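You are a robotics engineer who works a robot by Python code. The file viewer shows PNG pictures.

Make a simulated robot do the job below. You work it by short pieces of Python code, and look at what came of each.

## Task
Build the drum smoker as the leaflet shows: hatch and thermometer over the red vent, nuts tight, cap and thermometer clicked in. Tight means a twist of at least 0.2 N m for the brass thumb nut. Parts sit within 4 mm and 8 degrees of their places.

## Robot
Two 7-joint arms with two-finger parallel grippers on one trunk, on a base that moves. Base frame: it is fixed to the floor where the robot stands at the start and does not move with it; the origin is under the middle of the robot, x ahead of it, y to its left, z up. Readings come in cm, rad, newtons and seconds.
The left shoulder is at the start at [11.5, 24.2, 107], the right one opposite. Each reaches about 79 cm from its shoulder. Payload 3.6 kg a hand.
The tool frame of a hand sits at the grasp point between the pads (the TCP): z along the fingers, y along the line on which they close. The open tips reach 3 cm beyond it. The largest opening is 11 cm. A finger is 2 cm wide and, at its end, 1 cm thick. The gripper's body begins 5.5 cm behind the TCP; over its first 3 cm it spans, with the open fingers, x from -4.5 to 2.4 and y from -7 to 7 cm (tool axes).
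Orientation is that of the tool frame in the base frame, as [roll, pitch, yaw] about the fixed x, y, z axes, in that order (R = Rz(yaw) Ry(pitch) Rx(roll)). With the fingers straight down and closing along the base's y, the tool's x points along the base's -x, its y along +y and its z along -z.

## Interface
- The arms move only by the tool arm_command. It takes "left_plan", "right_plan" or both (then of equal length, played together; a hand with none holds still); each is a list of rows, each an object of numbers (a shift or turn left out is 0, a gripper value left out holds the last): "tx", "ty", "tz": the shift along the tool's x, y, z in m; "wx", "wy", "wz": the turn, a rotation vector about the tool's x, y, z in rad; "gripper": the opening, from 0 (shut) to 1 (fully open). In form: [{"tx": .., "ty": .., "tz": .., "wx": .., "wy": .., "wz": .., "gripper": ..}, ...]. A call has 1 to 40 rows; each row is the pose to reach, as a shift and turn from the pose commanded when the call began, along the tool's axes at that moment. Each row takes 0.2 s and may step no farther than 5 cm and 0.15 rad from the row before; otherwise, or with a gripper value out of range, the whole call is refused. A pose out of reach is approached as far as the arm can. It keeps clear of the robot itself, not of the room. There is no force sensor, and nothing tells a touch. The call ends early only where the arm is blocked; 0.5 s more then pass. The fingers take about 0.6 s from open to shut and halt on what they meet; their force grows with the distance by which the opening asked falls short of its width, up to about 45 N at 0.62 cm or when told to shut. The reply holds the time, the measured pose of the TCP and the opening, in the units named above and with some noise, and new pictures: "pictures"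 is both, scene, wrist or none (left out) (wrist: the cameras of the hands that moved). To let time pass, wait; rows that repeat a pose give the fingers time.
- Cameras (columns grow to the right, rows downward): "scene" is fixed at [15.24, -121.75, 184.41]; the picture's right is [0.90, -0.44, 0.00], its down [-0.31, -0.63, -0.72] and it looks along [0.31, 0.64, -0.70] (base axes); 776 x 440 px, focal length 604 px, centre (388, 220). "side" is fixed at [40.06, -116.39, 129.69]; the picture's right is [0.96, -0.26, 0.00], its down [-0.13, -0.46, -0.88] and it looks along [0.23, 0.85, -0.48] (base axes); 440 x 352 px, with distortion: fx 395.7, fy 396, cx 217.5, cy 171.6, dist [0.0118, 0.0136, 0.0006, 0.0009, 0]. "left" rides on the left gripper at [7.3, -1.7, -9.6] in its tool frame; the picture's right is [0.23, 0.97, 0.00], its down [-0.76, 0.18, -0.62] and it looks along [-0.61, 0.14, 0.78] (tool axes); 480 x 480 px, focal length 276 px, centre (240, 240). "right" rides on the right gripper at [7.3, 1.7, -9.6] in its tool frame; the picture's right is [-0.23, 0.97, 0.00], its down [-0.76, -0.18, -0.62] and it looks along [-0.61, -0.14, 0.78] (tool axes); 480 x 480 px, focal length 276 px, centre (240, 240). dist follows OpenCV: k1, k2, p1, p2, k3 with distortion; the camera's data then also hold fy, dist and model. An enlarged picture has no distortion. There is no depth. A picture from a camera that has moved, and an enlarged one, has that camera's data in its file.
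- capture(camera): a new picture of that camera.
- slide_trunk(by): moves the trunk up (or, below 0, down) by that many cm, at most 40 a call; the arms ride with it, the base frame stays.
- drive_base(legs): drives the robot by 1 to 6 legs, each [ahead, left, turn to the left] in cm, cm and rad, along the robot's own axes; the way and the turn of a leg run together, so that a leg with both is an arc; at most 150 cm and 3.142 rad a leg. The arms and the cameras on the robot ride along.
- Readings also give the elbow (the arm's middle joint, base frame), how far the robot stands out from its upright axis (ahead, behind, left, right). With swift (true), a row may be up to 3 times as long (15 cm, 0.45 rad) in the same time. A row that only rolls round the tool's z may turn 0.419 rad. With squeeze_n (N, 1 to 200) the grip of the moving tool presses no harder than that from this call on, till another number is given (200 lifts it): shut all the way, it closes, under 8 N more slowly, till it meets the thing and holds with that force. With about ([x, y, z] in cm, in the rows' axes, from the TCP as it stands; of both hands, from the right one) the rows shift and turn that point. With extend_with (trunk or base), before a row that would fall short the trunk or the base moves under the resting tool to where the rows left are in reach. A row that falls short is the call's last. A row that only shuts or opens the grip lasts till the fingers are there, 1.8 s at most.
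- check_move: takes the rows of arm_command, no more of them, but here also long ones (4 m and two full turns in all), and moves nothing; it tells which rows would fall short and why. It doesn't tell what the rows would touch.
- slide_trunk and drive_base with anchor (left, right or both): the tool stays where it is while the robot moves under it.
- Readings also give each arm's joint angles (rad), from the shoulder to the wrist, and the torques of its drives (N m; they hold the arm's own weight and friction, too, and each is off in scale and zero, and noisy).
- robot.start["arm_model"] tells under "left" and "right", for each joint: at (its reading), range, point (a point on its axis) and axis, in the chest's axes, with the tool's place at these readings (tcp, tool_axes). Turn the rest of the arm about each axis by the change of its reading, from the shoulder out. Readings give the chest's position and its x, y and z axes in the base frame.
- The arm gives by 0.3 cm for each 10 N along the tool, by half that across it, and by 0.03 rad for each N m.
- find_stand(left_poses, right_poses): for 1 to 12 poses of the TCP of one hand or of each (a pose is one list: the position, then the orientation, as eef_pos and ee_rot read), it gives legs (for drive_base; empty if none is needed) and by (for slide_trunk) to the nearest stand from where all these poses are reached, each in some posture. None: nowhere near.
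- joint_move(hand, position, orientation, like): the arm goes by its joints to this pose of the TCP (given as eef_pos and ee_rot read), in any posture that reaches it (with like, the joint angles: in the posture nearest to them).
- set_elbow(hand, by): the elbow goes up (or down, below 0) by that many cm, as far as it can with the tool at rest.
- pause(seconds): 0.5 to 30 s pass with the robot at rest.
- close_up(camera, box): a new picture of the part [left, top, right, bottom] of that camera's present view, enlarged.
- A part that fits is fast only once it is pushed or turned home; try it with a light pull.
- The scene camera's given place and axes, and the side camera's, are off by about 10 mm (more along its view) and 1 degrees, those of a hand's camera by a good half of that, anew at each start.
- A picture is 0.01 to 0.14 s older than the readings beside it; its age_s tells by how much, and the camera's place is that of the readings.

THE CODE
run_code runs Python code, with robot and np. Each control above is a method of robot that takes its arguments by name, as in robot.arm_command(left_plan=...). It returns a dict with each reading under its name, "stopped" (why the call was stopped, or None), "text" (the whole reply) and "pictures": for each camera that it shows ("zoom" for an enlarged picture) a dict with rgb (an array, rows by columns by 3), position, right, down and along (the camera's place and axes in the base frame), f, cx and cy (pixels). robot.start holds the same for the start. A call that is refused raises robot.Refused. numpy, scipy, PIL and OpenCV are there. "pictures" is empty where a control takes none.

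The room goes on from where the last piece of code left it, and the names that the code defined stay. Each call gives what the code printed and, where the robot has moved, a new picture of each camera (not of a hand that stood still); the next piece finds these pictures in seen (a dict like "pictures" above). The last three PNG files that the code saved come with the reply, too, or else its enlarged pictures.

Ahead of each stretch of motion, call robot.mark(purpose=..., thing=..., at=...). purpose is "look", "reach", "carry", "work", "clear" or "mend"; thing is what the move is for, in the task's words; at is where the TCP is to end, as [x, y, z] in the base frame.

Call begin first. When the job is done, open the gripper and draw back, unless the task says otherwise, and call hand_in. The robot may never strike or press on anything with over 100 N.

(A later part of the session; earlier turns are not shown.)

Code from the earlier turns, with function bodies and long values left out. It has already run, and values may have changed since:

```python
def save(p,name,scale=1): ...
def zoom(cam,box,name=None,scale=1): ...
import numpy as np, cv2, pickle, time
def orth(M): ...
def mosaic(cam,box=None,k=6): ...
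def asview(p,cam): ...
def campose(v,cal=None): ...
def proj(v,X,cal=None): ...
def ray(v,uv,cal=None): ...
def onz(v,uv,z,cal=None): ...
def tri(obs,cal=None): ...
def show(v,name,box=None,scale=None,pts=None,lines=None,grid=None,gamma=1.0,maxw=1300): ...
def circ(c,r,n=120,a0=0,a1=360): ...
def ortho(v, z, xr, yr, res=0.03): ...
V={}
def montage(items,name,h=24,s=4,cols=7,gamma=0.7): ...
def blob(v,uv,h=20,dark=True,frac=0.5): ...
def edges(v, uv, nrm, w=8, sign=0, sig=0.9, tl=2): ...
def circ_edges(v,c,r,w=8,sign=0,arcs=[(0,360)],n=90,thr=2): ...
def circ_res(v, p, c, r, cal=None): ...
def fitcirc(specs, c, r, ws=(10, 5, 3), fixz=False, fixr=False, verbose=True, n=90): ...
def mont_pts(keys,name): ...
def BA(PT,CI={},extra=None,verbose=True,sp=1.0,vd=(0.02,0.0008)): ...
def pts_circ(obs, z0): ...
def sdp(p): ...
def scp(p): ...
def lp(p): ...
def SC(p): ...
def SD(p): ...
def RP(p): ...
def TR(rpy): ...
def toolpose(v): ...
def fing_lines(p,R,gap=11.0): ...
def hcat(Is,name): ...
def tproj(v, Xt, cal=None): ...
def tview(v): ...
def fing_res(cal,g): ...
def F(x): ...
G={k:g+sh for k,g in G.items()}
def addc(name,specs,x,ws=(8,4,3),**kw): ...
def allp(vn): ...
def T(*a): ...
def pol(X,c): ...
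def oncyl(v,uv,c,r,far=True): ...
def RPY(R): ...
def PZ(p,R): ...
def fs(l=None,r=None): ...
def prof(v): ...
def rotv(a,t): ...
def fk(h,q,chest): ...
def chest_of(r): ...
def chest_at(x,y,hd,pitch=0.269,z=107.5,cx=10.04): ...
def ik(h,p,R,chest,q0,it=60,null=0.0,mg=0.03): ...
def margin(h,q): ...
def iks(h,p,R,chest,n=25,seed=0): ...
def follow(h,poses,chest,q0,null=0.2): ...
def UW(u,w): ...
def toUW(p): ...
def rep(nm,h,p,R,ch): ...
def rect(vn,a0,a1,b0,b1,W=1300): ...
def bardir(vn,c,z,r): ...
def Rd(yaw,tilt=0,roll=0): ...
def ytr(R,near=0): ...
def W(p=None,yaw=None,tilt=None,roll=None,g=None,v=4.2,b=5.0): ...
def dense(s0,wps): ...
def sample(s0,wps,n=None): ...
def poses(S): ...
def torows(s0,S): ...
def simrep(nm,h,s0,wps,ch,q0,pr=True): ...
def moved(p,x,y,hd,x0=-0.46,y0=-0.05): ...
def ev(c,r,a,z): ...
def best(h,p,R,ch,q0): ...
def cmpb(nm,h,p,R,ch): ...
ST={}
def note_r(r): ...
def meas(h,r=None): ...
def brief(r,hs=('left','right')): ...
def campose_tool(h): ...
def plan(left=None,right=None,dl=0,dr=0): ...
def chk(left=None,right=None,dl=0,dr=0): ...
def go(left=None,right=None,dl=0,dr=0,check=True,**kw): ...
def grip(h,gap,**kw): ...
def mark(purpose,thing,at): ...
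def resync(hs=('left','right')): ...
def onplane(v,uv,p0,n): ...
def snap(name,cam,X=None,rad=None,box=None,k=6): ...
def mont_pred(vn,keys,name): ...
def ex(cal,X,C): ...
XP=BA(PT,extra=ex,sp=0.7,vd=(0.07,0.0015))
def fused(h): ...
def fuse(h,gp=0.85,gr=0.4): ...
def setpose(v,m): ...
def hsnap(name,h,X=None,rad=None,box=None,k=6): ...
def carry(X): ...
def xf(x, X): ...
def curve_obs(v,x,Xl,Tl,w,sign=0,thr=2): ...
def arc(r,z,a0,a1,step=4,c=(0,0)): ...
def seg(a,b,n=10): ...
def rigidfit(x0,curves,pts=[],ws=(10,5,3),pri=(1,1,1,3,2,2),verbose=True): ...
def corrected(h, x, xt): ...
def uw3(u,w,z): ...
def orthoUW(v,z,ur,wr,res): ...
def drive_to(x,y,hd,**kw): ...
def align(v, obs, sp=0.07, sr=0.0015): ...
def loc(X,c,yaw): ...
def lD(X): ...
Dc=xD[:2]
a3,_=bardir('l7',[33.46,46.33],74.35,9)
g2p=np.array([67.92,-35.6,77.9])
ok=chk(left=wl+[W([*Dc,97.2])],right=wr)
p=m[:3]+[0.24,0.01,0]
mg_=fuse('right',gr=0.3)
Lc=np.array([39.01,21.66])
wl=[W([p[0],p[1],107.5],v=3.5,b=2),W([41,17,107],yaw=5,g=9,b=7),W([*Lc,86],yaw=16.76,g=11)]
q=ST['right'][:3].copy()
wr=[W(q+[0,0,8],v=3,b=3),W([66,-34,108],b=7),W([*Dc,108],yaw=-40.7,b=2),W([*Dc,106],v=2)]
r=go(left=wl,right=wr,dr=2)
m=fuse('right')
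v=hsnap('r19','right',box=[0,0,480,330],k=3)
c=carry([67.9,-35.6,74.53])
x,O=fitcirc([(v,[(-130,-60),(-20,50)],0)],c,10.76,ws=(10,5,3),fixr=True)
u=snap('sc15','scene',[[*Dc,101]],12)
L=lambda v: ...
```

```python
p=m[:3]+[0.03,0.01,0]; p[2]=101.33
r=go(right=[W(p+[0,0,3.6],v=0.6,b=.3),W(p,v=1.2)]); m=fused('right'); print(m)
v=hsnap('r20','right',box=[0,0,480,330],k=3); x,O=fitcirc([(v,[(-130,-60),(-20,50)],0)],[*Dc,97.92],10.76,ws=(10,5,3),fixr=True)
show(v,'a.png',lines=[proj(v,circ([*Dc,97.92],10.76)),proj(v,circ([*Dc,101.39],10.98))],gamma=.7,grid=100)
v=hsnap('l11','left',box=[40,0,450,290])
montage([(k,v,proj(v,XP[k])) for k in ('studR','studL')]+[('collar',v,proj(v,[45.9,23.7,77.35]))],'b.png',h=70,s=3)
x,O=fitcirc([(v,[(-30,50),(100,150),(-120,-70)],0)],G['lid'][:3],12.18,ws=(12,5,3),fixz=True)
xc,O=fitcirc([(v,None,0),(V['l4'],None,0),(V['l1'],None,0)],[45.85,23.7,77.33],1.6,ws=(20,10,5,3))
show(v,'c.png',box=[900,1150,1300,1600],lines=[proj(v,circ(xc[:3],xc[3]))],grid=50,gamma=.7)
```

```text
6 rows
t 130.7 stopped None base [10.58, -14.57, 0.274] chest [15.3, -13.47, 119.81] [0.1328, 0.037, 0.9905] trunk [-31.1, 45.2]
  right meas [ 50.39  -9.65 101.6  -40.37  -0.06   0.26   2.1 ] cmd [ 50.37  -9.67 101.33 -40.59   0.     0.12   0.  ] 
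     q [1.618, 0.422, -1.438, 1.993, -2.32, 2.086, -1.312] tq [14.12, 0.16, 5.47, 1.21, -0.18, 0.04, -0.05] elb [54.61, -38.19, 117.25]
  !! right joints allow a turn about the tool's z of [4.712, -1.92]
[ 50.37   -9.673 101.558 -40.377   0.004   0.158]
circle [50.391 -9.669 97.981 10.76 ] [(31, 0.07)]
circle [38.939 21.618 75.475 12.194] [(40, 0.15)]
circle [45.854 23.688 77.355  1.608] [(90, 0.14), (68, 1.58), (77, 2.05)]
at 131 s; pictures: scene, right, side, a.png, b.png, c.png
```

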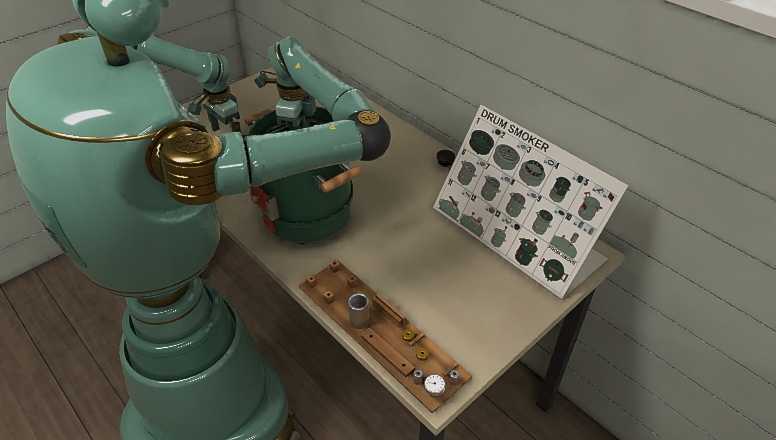

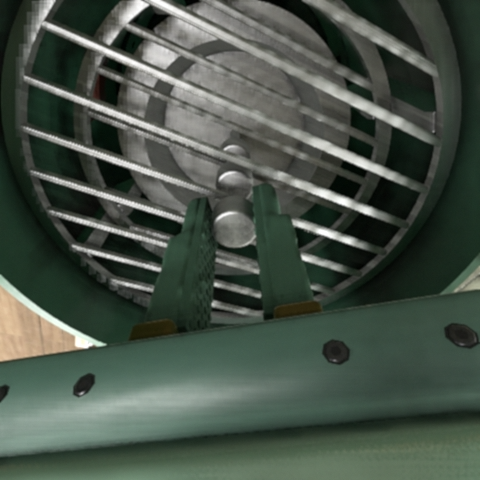

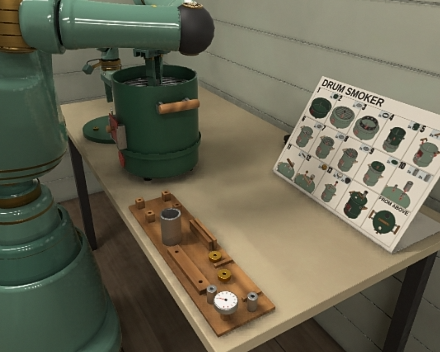

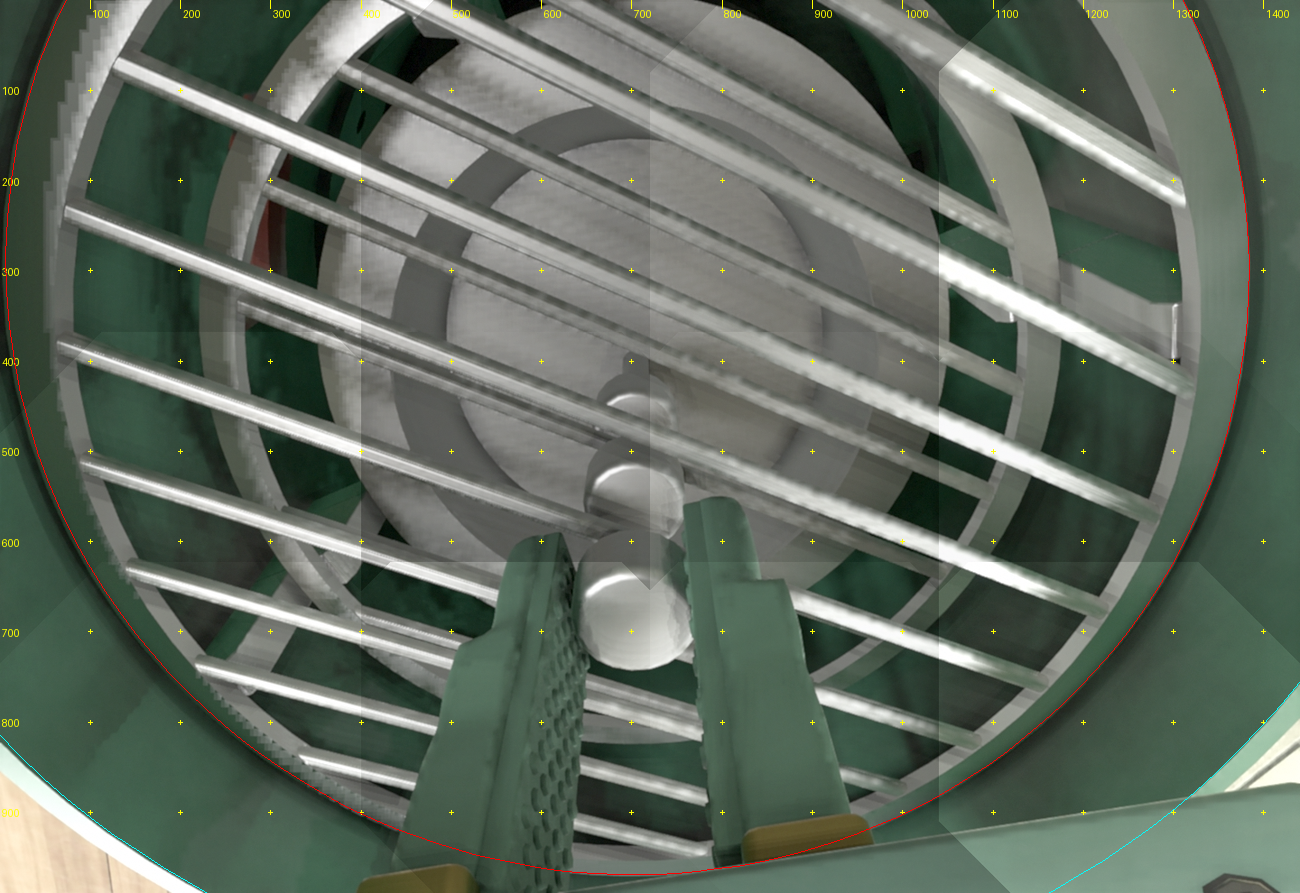

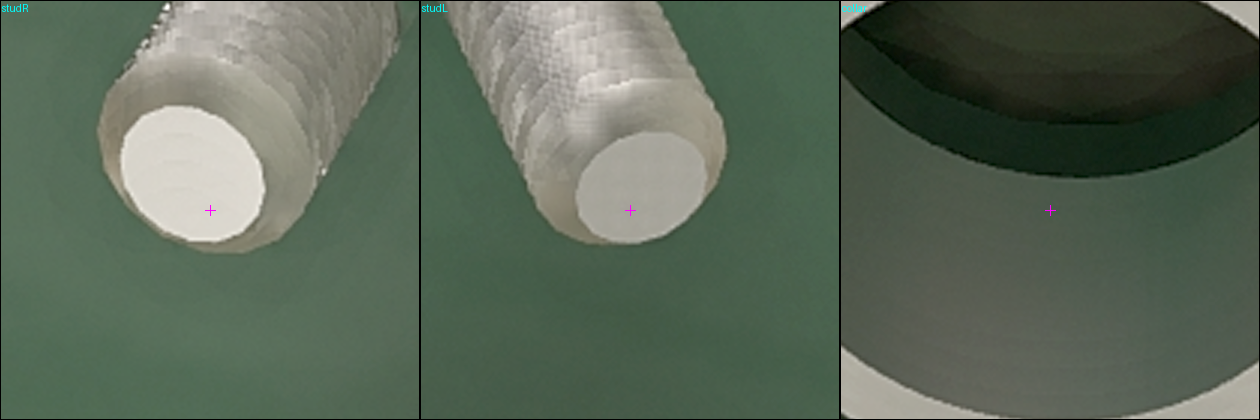

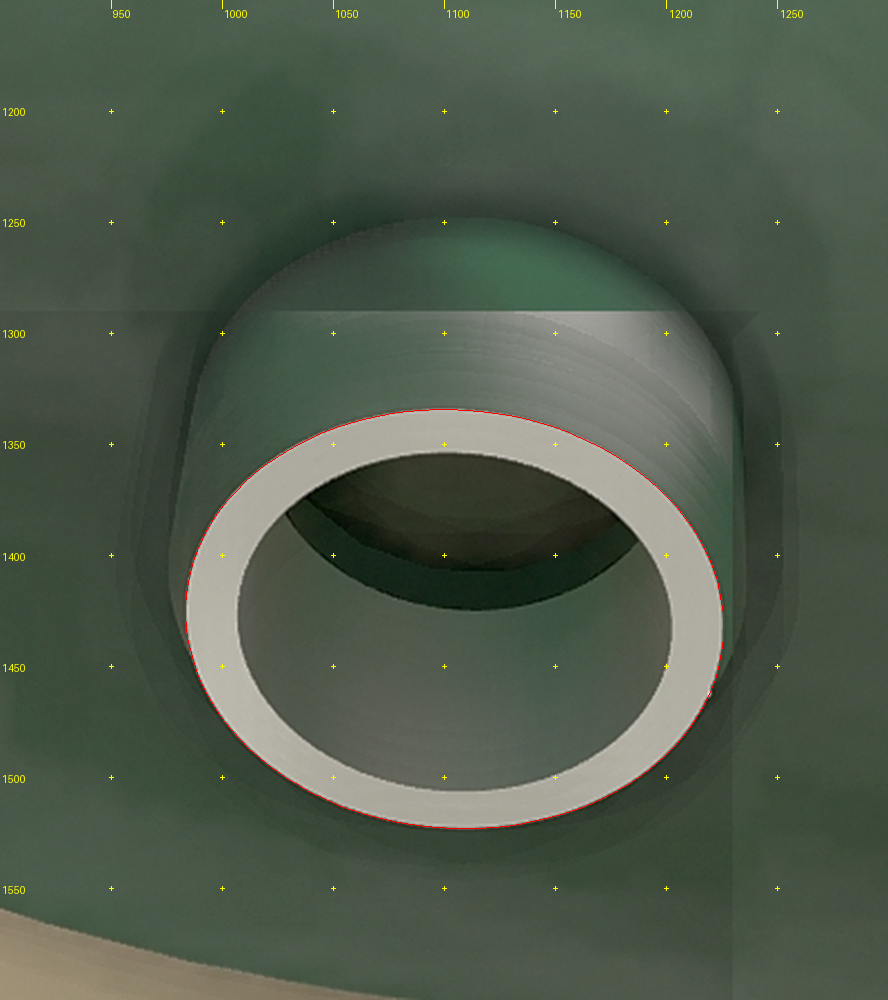

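```python
v=V['l11']; a=proj(v,XP['studR'])+[-5.7,-12]; b=proj(v,XP['studL'])+[3.7,-7.3]
for z in (81.0,81.1,81.2):
    A_=onz(v,a,z);B_=onz(v,b,z); print(z,A_,B_,np.linalg.norm(A_-B_),(A_+B_)/2,np.degrees(np.arctan2(*(B_-A_)[[1,0]]))-90)
print(v['tool'],ST['left'])
show(V['sd0'],'a.png',box=[230,380,620,640],grid=20,gamma=.6,lines=[proj(V['sd0'],circ([39.01,21.66,z],12.18)) for z in (75.475,74.05)])
```

```text
81.0 [40.401 16.799 81.   ] [37.51  26.448 81.   ] 10.072512158717956 [38.956 21.623 81.   ] 16.677539948525776
81.1 [40.348 16.807 81.1  ] [37.479 26.384 81.1  ] 9.99805921640119 [38.913 21.596 81.1  ] 16.677539948525805
81.2 [40.295 16.815 81.2  ] [37.447 26.321 81.2  ] 9.923606274084415 [38.871 21.568 81.2  ] 16.677539948525762
[39.021 21.555 85.841 16.583  0.058 -0.255] [39.036 21.564 85.879 16.692  0.038 -0.142 11.   ]
at 131 s; pictures: a.png
```

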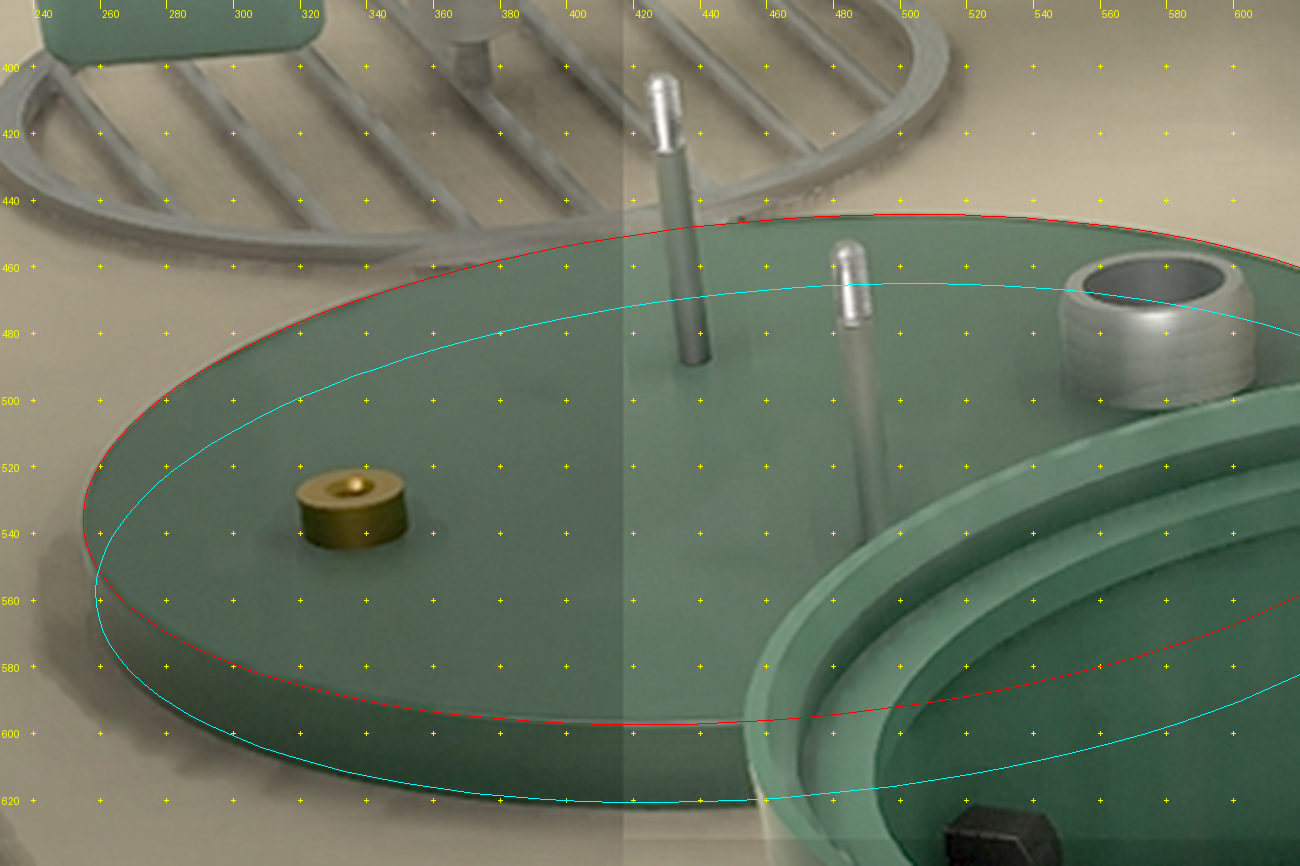

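```python
mark('clear','upper cooking grate',[*Dc,108])
r=grip('right',4.2)
p=ST['right'][:3].copy(); gc=np.array([47.82,-47.08,82.1])
Lc=np.array([38.92,21.60]); d=Lc-V['l11']['tool'][:2]; pl_=ST['left'][:3]+[d[0],d[1],0]
mark('reach','lid',[*Lc,79.3])
r=go(right=[W([p[0],p[1],107],v=3,b=2),W([49,-38,106],yaw=-35,tilt=0,roll=0,g=6.4,b=8),W(gc+[0,0,8],yaw=-30)],left=[W([pl_[0],pl_[1],84.8],yaw=16.8,tilt=0,roll=0,v=0.8,b=.4),W([pl_[0],pl_[1],83.3],v=0.6)],dl=8)
fuse('right'); m=fused('left'); print(m)
v=hsnap('l12','left',box=[90,110,400,260],k=4); show(v,'a.png',gamma=.8)
u=snap('sc16','scene',[[*Dc,100]],13); show(u,'b.png',gamma=.7,lines=[proj(u,circ([*Dc,101.39],11.48)),proj(u,circ([*Dc,97.95],10.76))])
```

```text
t 131.4 stopped None base [10.58, -14.57, 0.274] chest [15.3, -13.48, 119.81] [0.1328, 0.0369, 0.9904] trunk [-31.1, 45.2]
  right meas [ 50.19  -9.79 101.36 -40.37  -0.06   0.15   4.17] cmd [ 50.37  -9.67 101.33 -40.59   0.     0.12   4.2 ] 
     q [1.614, 0.422, -1.442, 1.993, -2.321, 2.082, -1.311] tq [14.07, 0.41, 5.78, 1.35, -0.14, -0.03, -0.05] elb [54.86, -38.06, 117.0]
  !! right joints allow a turn about the tool's z of [4.712, -1.92]
17 rows
t 135.2 stopped None base [10.58, -14.57, 0.274] chest [15.4, -13.54, 119.76] [0.1333, 0.0369, 0.9904] trunk [-31.1, 45.2]
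  left meas [38.92 21.71 83.34 16.54  0.11 -0.26 10.98] cmd [38.94 21.61 83.3  16.8   0.    0.   11.  ] 
     q [1.061, 1.089, -1.415, 2.107, 1.585, -1.625, 1.548] tq [9.03, 4.58, 6.41, 1.73, 0.19, 0.0, -0.06] elb [17.09, 39.54, 109.79]
  right meas [ 47.74 -47.17  90.2  -30.23  -0.06   0.09   6.37] cmd [ 47.82 -47.08  90.1  -30.     0.     0.     6.4 ] 
     q [1.356, 1.745, -1.676, 2.361, -2.272, 1.433, -2.087] tq [3.44, 4.08, 4.29, 2.61, -0.18, -0.03, -0.06] elb [29.37, -67.28, 120.26]
  !! left joints allow a turn about the tool's z of [4.538, -1.396]
  !! right joints allow a turn about the tool's z of [5.411, -0.873]
right fused [ 47.78 -47.17  90.11 -30.22   0.03   0.1 ] diff [-0.04 -0.09  0.01 -0.22  0.03  0.1 ]
[39.002 21.665 83.341 16.576  0.057 -0.281]
at 135 s; pictures: scene, right, left, side, a.png, b.png
```

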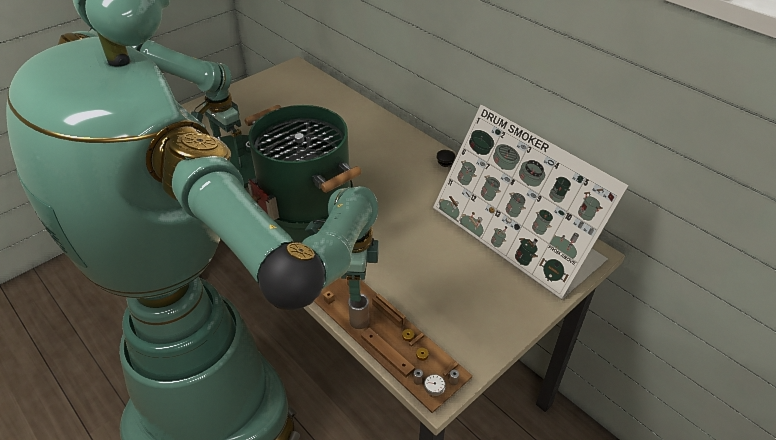

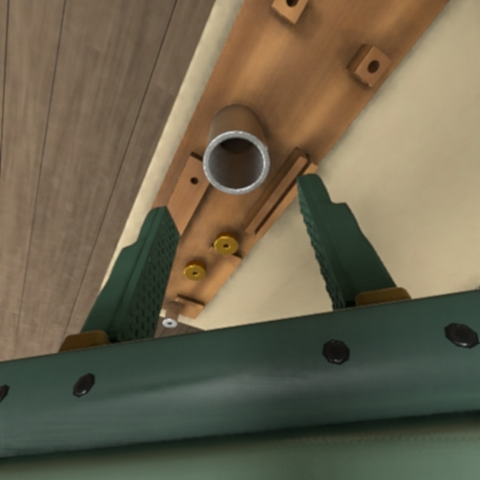

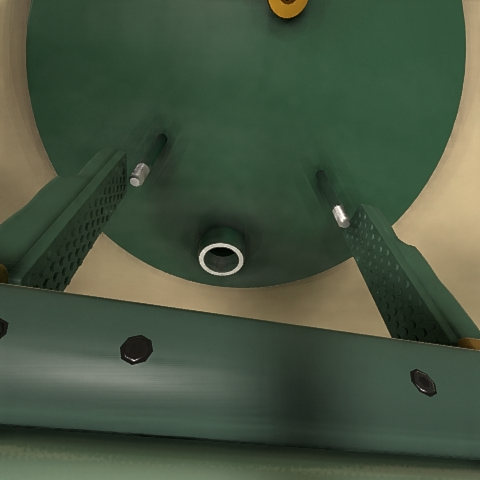

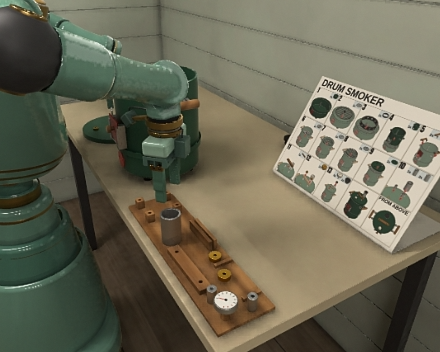

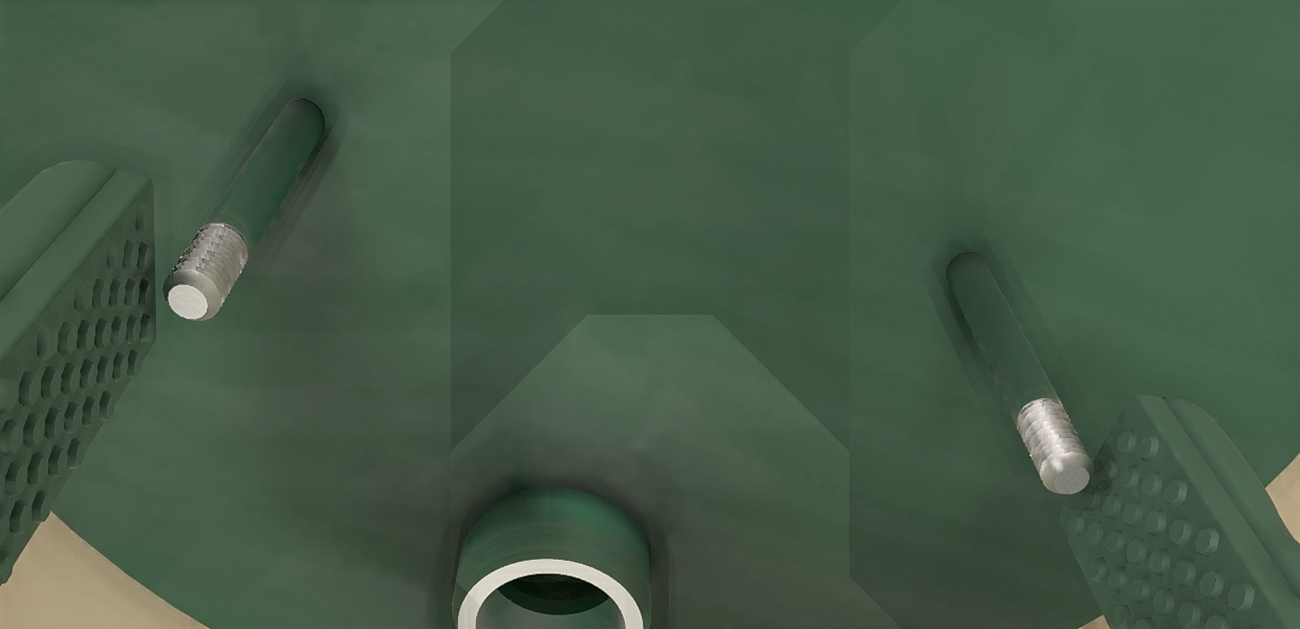

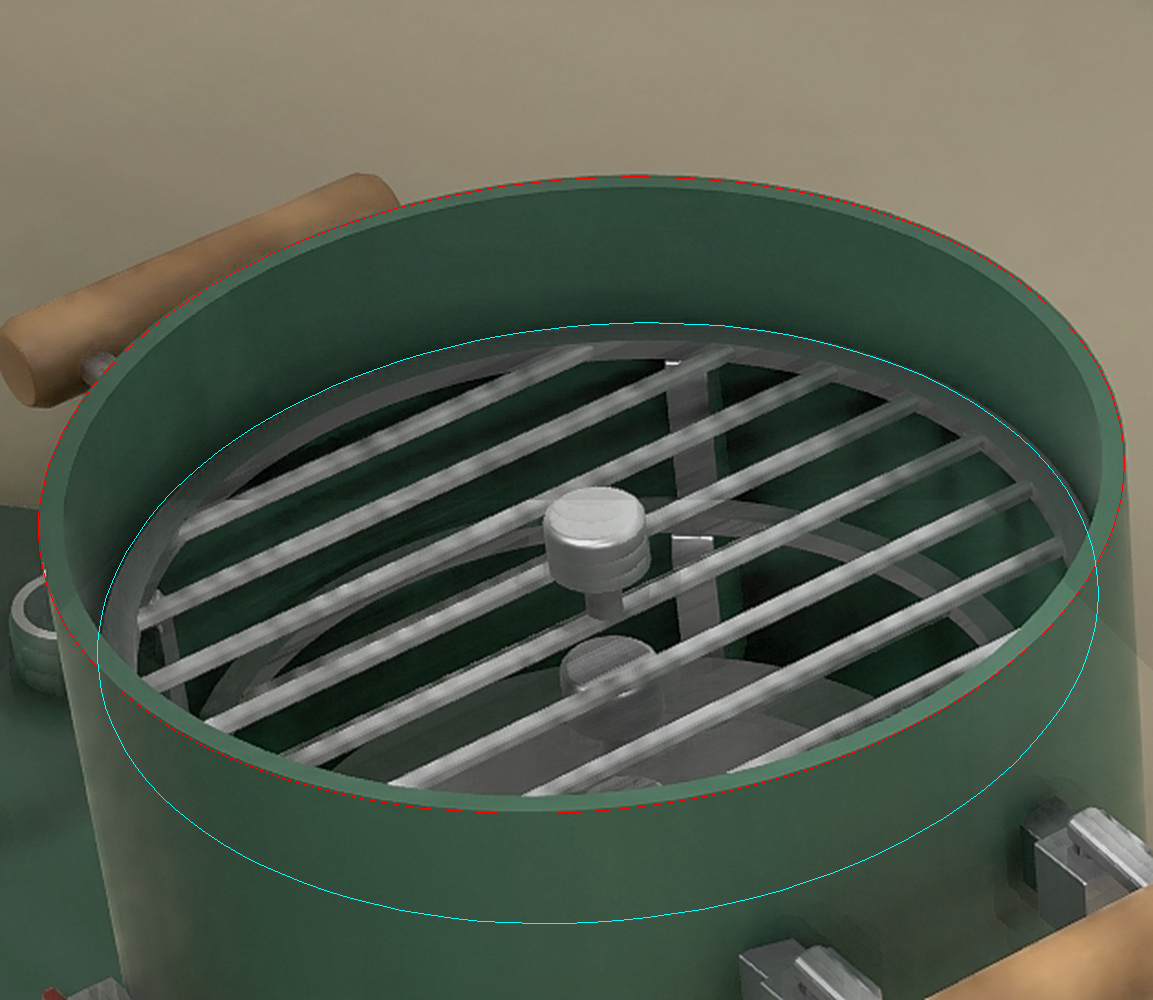

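```python
p=ST['left'][:3].copy(); p[2]=79.3
wl=[W([p[0],p[1],109.8],v=3.8,b=5),W([*Dc,109.8],yaw=13.5,b=2,v=3.5),W([*Dc,107.5],v=1.8)]
assert chk(left=[W(p)]+wl+[W([*Dc,105.5])])
r=go(left=[W(p,v=1.5)])
r=grip('left',0); mg_=fuse('left',gr=0.3)
mark('carry','lid',[*Dc,105.6])
r=go(left=wl); m=fuse('left')
v=hsnap('l13','left',box=[0,0,480,340],k=3); w=snap('sd14','side',[[*Dc,103]],13); u=snap('sc17','scene',[[*Dc,103]],13)
Rg_=Rd(*mg_[3:6]); Rm=Rd(*m[3:6]); c=carry([38.92,21.6,74.05]); print(c)
L=lambda v:[proj(v,circ(c+[0,0,1.43],12.19)),proj(v,circ(c,12.19)),proj(v,circ([*Dc,101.39],11.48))]
show(v,'a.png',lines=L(v),gamma=.7,grid=100); show(w,'b.png',lines=L(w),gamma=.7,grid=50); show(u,'c.png',lines=L(u),gamma=.7,grid=50)
```

```text
23 rows: every row is in reach
5 rows
t 136.4 stopped None base [10.58, -14.57, 0.274] chest [15.4, -13.53, 119.76] [0.1333, 0.0369, 0.9904] trunk [-31.1, 45.2]
  left meas [38.97 21.56 79.26 16.54 -0.   -0.26 10.98] cmd [38.94 21.61 79.3  16.8   0.    0.   11.  ] 
     q [0.983, 1.044, -1.431, 2.018, 1.473, -1.532, 1.494] tq [8.69, 4.91, 6.32, 2.57, 0.16, -0.02, 0.03] elb [17.11, 38.43, 107.41]
  !! left joints allow a turn about the tool's z of [4.363, -1.396]
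t 137.4 stopped None base [10.58, -14.57, 0.274] chest [15.39, -13.54, 119.76] [0.1332, 0.0368, 0.9904] trunk [-31.1, 45.2]
  left meas [38.97 21.55 79.29 16.54 -0.   -0.26 10.56] cmd [38.94 21.61 79.3  16.8   0.    0.    0.  ] 
     q [0.983, 1.044, -1.431, 2.018, 1.473, -1.534, 1.494] tq [9.27, 4.66, 6.31, 1.86, 0.11, 0.0, -0.03] elb [17.11, 38.43, 107.41]
  !! left joints allow a turn about the tool's z of [4.363, -1.396]
left fused [38.88 21.56 79.3  16.61 -0.   -0.27] diff [-0.05 -0.05  0.   -0.19 -0.   -0.27]
22 rows
t 142.4 stopped None base [10.58, -14.57, 0.274] chest [15.43, -13.46, 119.68] [0.1341, 0.0369, 0.9903] trunk [-31.1, 45.2]
  left meas [ 50.44  -9.59 107.53  13.61   0.11  -0.03  10.56] cmd [ 50.4   -9.65 107.5   13.5   -0.    -0.08   0.  ] 
     q [1.81, 0.058, -1.454, 1.662, 2.384, -2.073, 2.285] tq [15.32, 1.66, 9.78, -1.02, 0.17, -0.03, 0.0] elb [41.11, 17.45, 122.93]
  !! left joints allow a turn about the tool's z of [5.76, -1.571]
left fused [ 50.45  -9.55 107.48  13.61   0.11   0.01] diff [ 0.05  0.1  -0.02  0.11  0.11  0.09]
[ 50.493  -9.482 102.228]
at 142 s; pictures: scene, left, side, a.png, b.png, c.png
```

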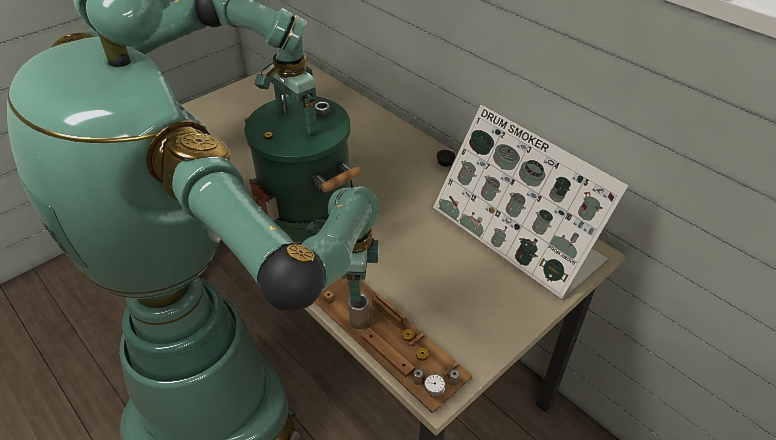

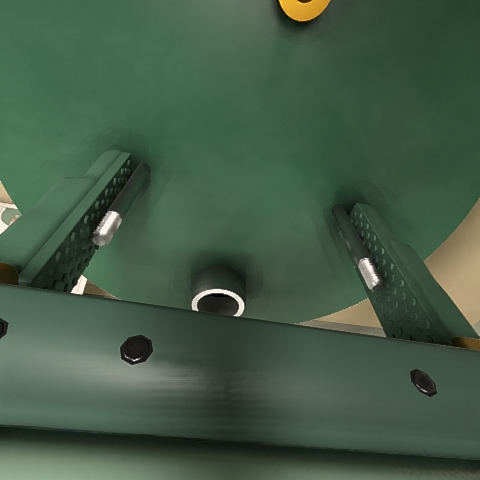

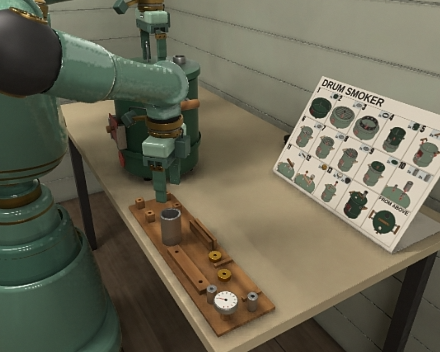

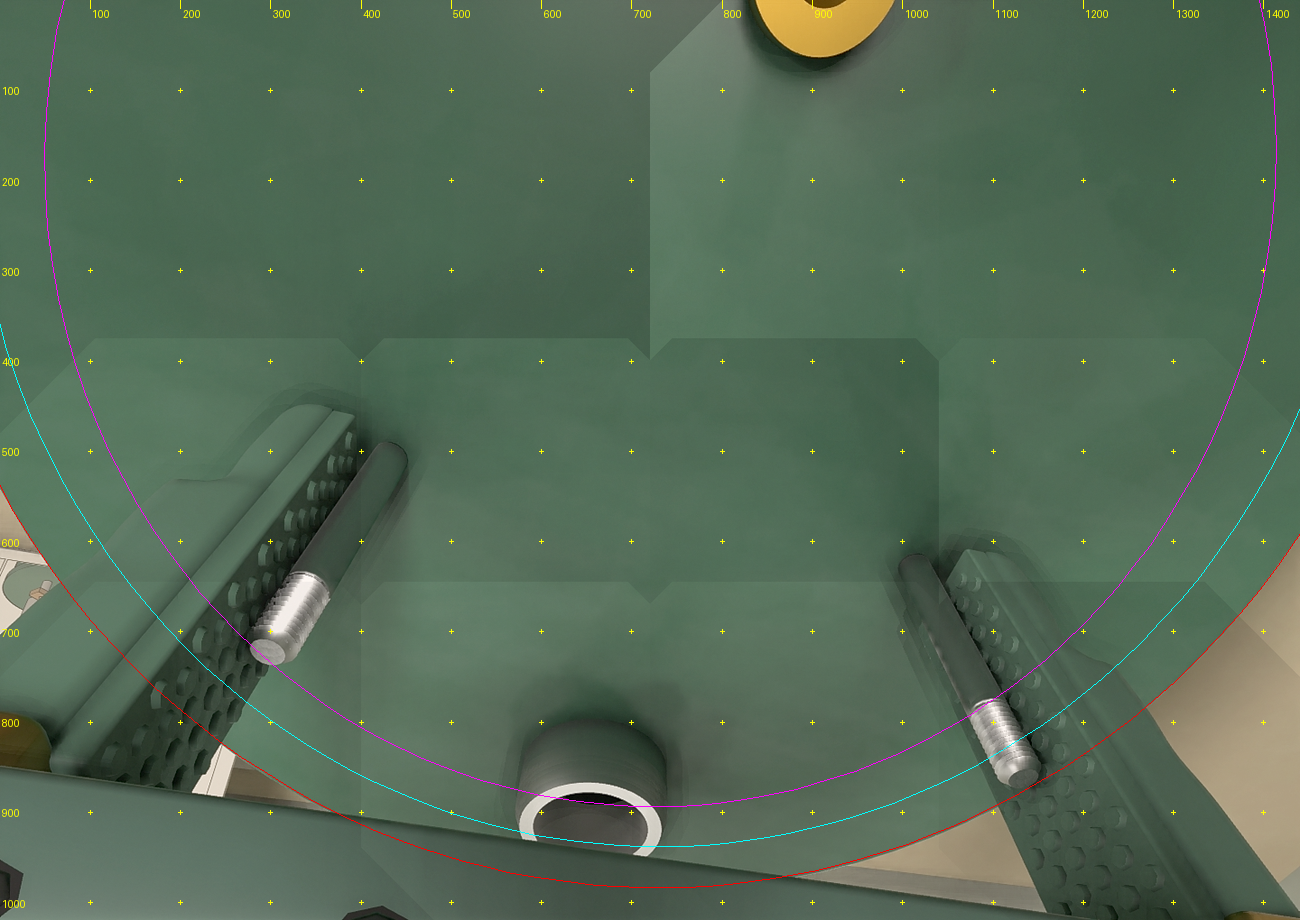

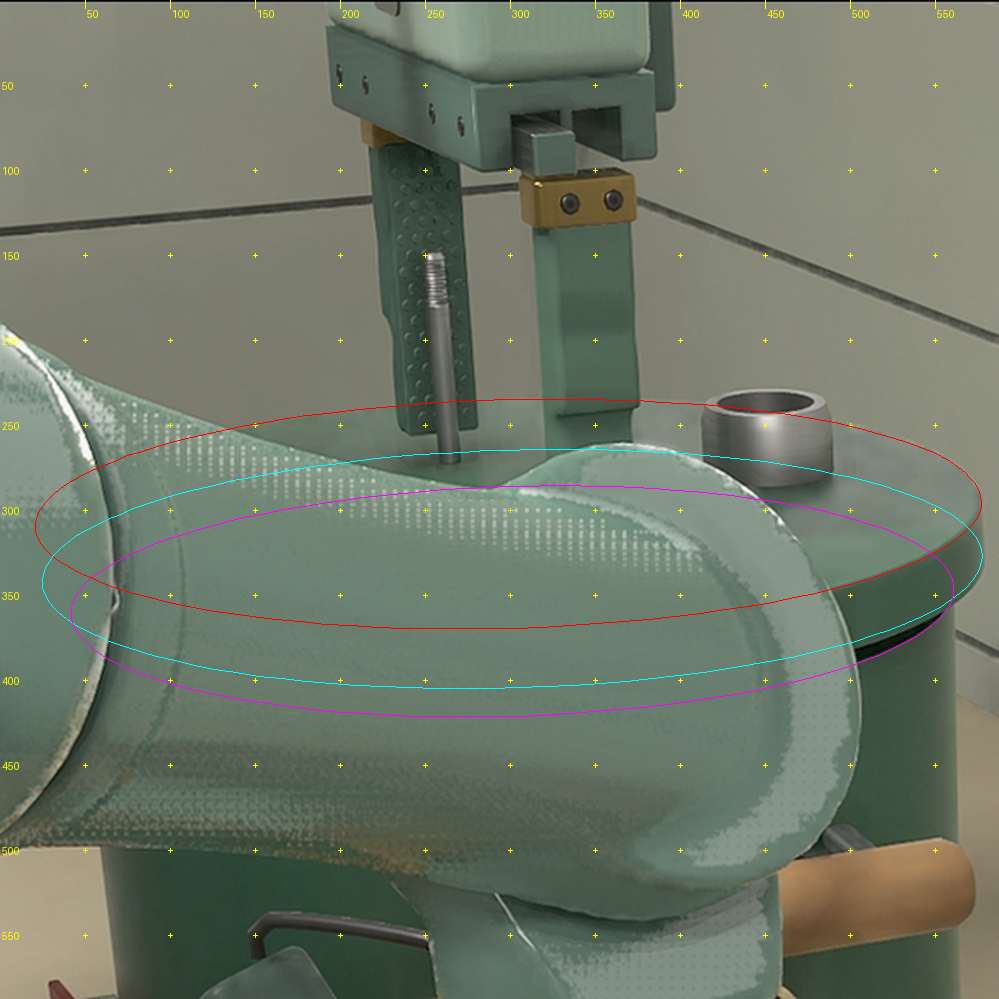

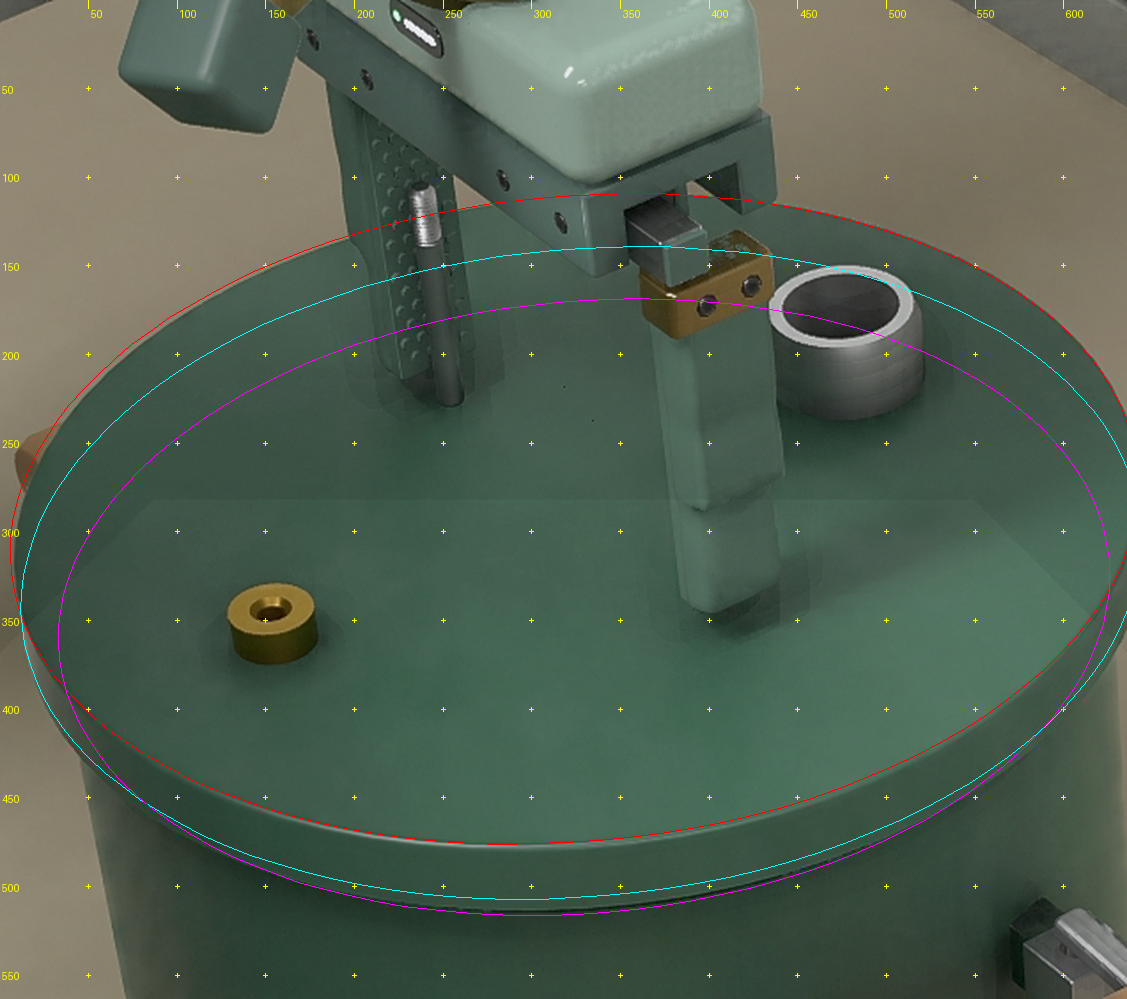

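```python
u=V['sc17'];w=V['sd14'];v=V['l13']
print(loc(xc[:3],[38.94,21.62],16.7),loc(XP['brass'],[39.01,21.66],16.76))
xl=rigidfit(np.r_[50.49,-9.5,103.65,13.6,0,0],[(u,arc(12.17,0,-20,45)),(u,arc(12.17,0,80,95)),(u,arc(12.17,0,130,150)),(w,arc(12.17,0,-10,40)),(v,arc(12.17,0,-62,-40,2)),(v,arc(12.17,0,10,60,2)),(u,arc(1.6,1.88,0,360,15,c=(7.2,0))),(w,arc(1.6,1.88,20,160,15,c=(7.2,0)))],ws=(6,3,2),pri=(.5,.5,.5,1,.5,.5))
xx,O=fitcirc([(u,[(170,330)],0)],[50.49,-9.55,102.05],12.19,ws=(4,2),fixr=True)
xx,O=fitcirc([(V['sc16'],[(-20,150)],0)],[*Dc,101.39],11.48,ws=(3,2),fixz=True)
print(T('sc17',(153,344),'sc17',(153.01,344))[1] if False else onz(u,np.array([153,343.5]),xl[2]+0.87), xf(xl,[-7.8,0,.87]))
```

```text
[[ 7.217 -0.006 77.355]] [[-7.808  0.003 76.357]]
fit [ 50.585  -9.313 103.438  13.395   0.572  -0.67 ] [(16, 0.7), (3, 1.0), (5, 0.2), (8, 0.8), (13, 0.2), (24, 0.1), (9, 0.4)] []
circle [ 50.468  -9.557 101.979  12.19 ] [(36, 0.23)]
circle [ 50.452  -9.606 101.39   11.506] [(43, 0.07)]
[ 42.986 -11.268 104.308] [ 42.988 -11.129 104.201]
at 142 s; pictures: none, as the robot has not moved
```

```python
p=m[:3]+[-0.06,-0.12,0]; p[2]=105.2
r=go(left=[W(p+[0,0,2.0],v=0.5,b=.15),W(p,v=0.6)]); m=fused('left'); print(m)
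w=snap('sd15','side',[[*Dc,103]],13); u=snap('sc18','scene',[[*Dc,103]],14)
L=lambda v:[proj(v,circ([*Dc,101.8],12.19)),proj(v,circ([*Dc,100.25],12.19))]
show(w,'b.png',lines=L(w),gamma=.7,grid=50); show(u,'c.png',lines=L(u),gamma=.7,grid=50)
```

```text
5 rows
t 143.6 stopped None base [10.58, -14.57, 0.274] chest [15.41, -13.52, 119.64] [0.1334, 0.0371, 0.9904] trunk [-31.1, 45.2]
  left meas [ 50.43  -9.7  105.59  13.73  -0.06  -0.26  10.57] cmd [ 50.39  -9.67 105.2   13.54   0.04  -0.05   0.  ] 
     q [1.77, 0.058, -1.471, 1.67, 2.33, -2.049, 2.274] tq [13.44, 0.03, 7.17, -1.3, 0.08, 0.01, -0.09] elb [41.19, 17.68, 121.51]
  !! left joints allow a turn about the tool's z of [5.76, -1.571]
[ 50.412  -9.684 105.559  13.712  -0.062  -0.189]
at 144 s; pictures: scene, left, side, b.png, c.png
```

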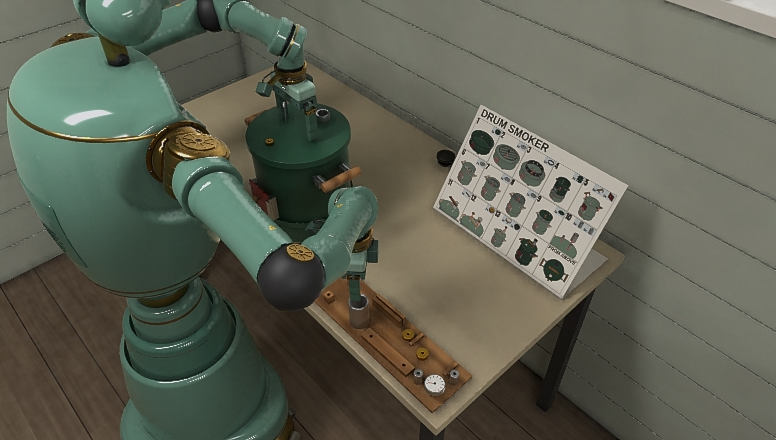

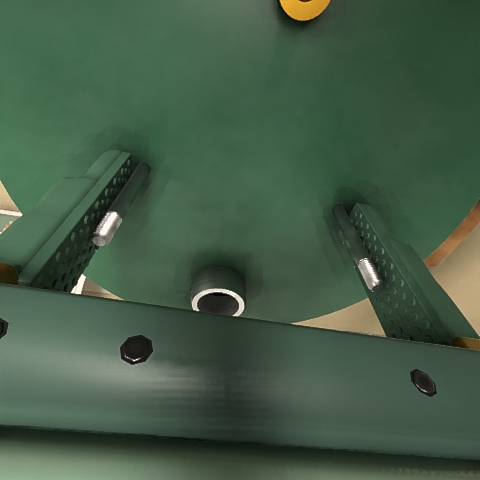

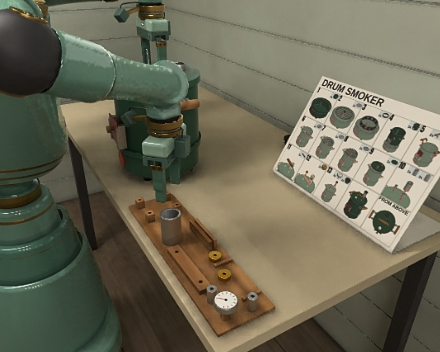

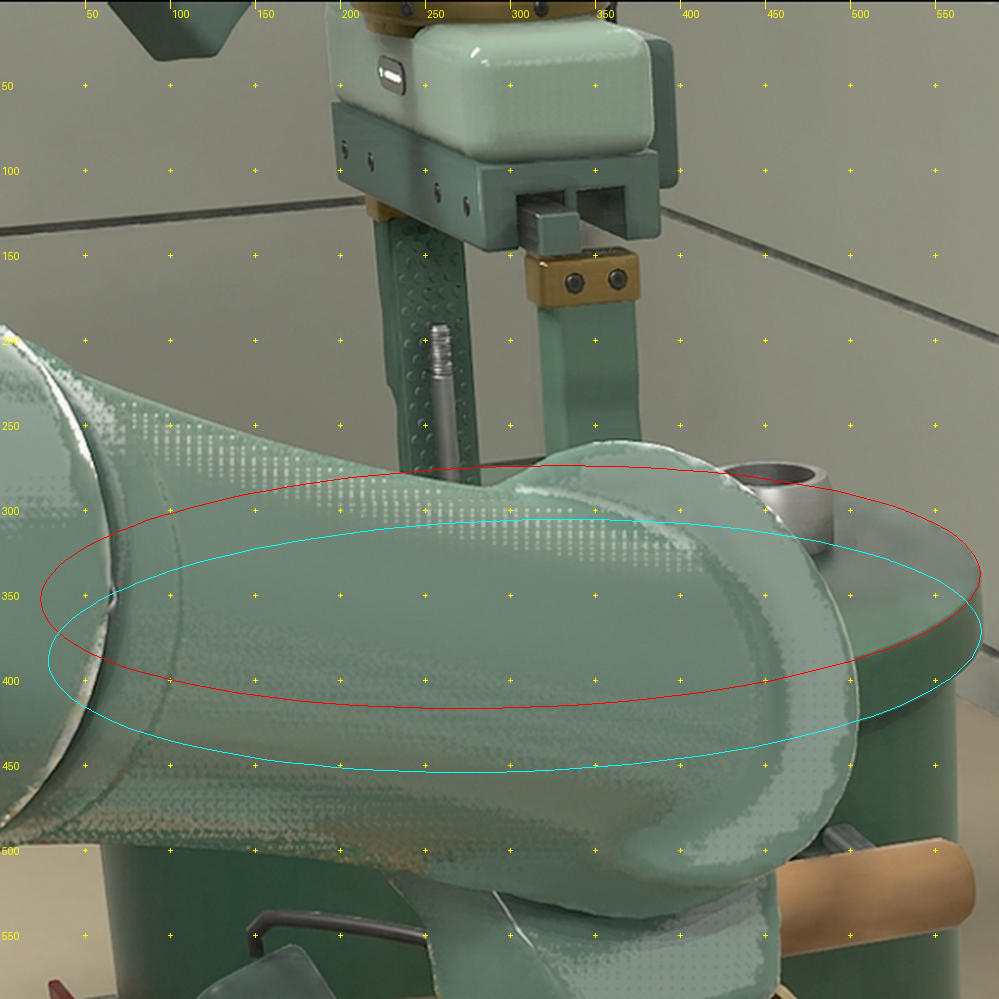

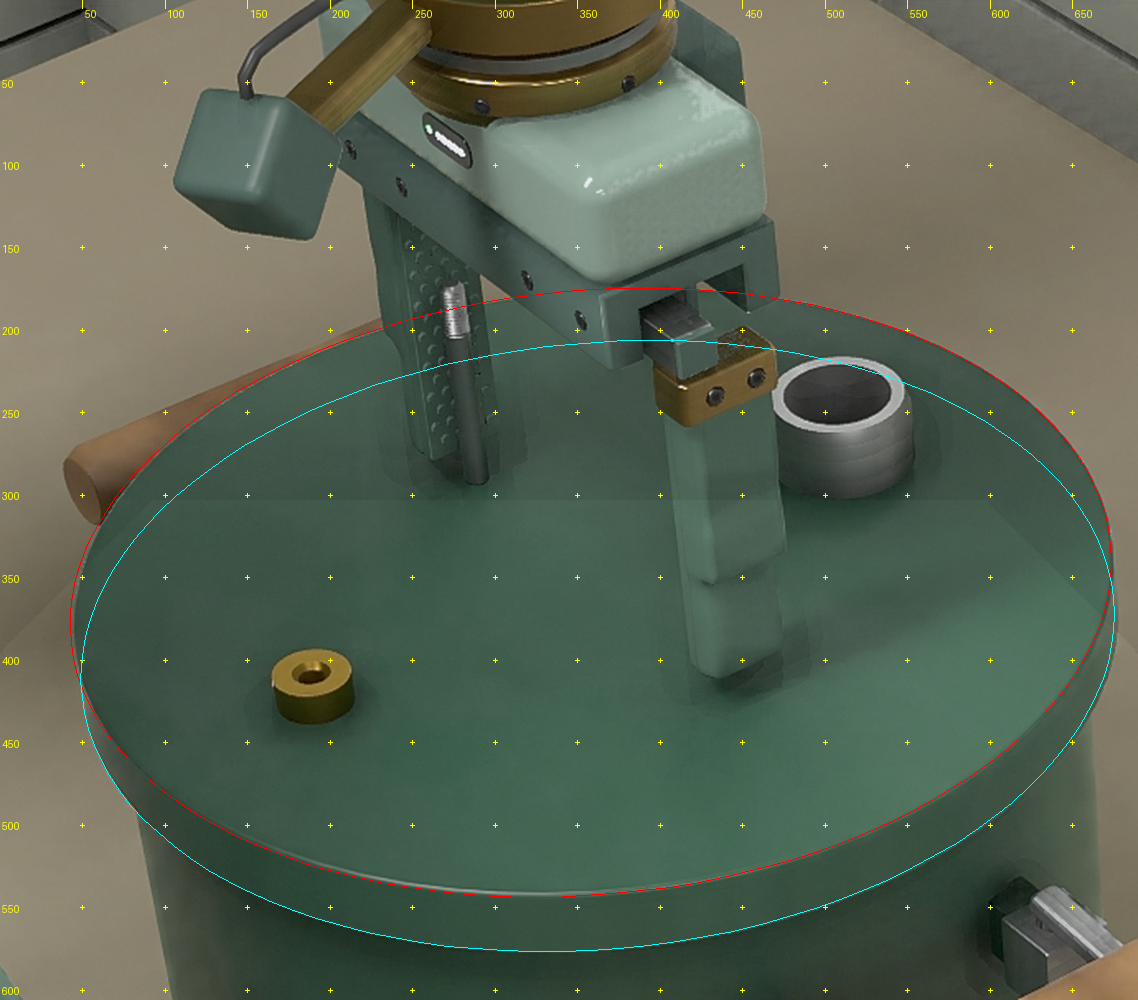

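```python
sc=asview(robot.capture(camera='scene')['pictures']['scene'],'scene')
show(sc,'a.png',grid=50)
uv=proj(sc,np.array([[81.5,-21.7,74.5],[95.7,-18.1,100.5]])); print(uv)
sd=asview(robot.capture(camera='side')['pictures']['side'],'side'); show(sd,'b.png',grid=50)
rr=asview(robot.capture(camera='right')['pictures']['right'],'right'); show(rr,'c.png',grid=50)
print([k for k in V])
```

```text
[[433.017 207.351]
 [480.527 105.113]]
['sc0', 'sd0', 'l0', 'r0', 'r0f', 'sdb', 'scb', 'l1', 'r1', 'l2', 'l3', 'sc1', 'sd1', 'l4', 'r2', 'r3', 'sd2', 'sd3', 'sc3', 'l5', 'sd4', 'sc4', 'sd5', 'sc5', 'l6', 'sc6', 'r4', 'l7', 'r5', 'sc7', 'sd7', 'r6', 'sd8', 'sc8', 'r7', 'r8', 'sd9', 'r9', 'r10', 'r11', 'r12', 'sd10', 'sc10', 'r13', 'sd11', 'sd12', 'sc13', 'r14', 'r15', 'r16', 'r17', 'l8', 'r18', 'l9', 'sc14', 'l10', 'r19', 'sc15', 'r20', 'l11', 'l12', 'sc16', 'l13', 'sd14', 'sc17', 'sd15', 'sc18']
at 144 s; pictures: a.png, b.png, c.png
```

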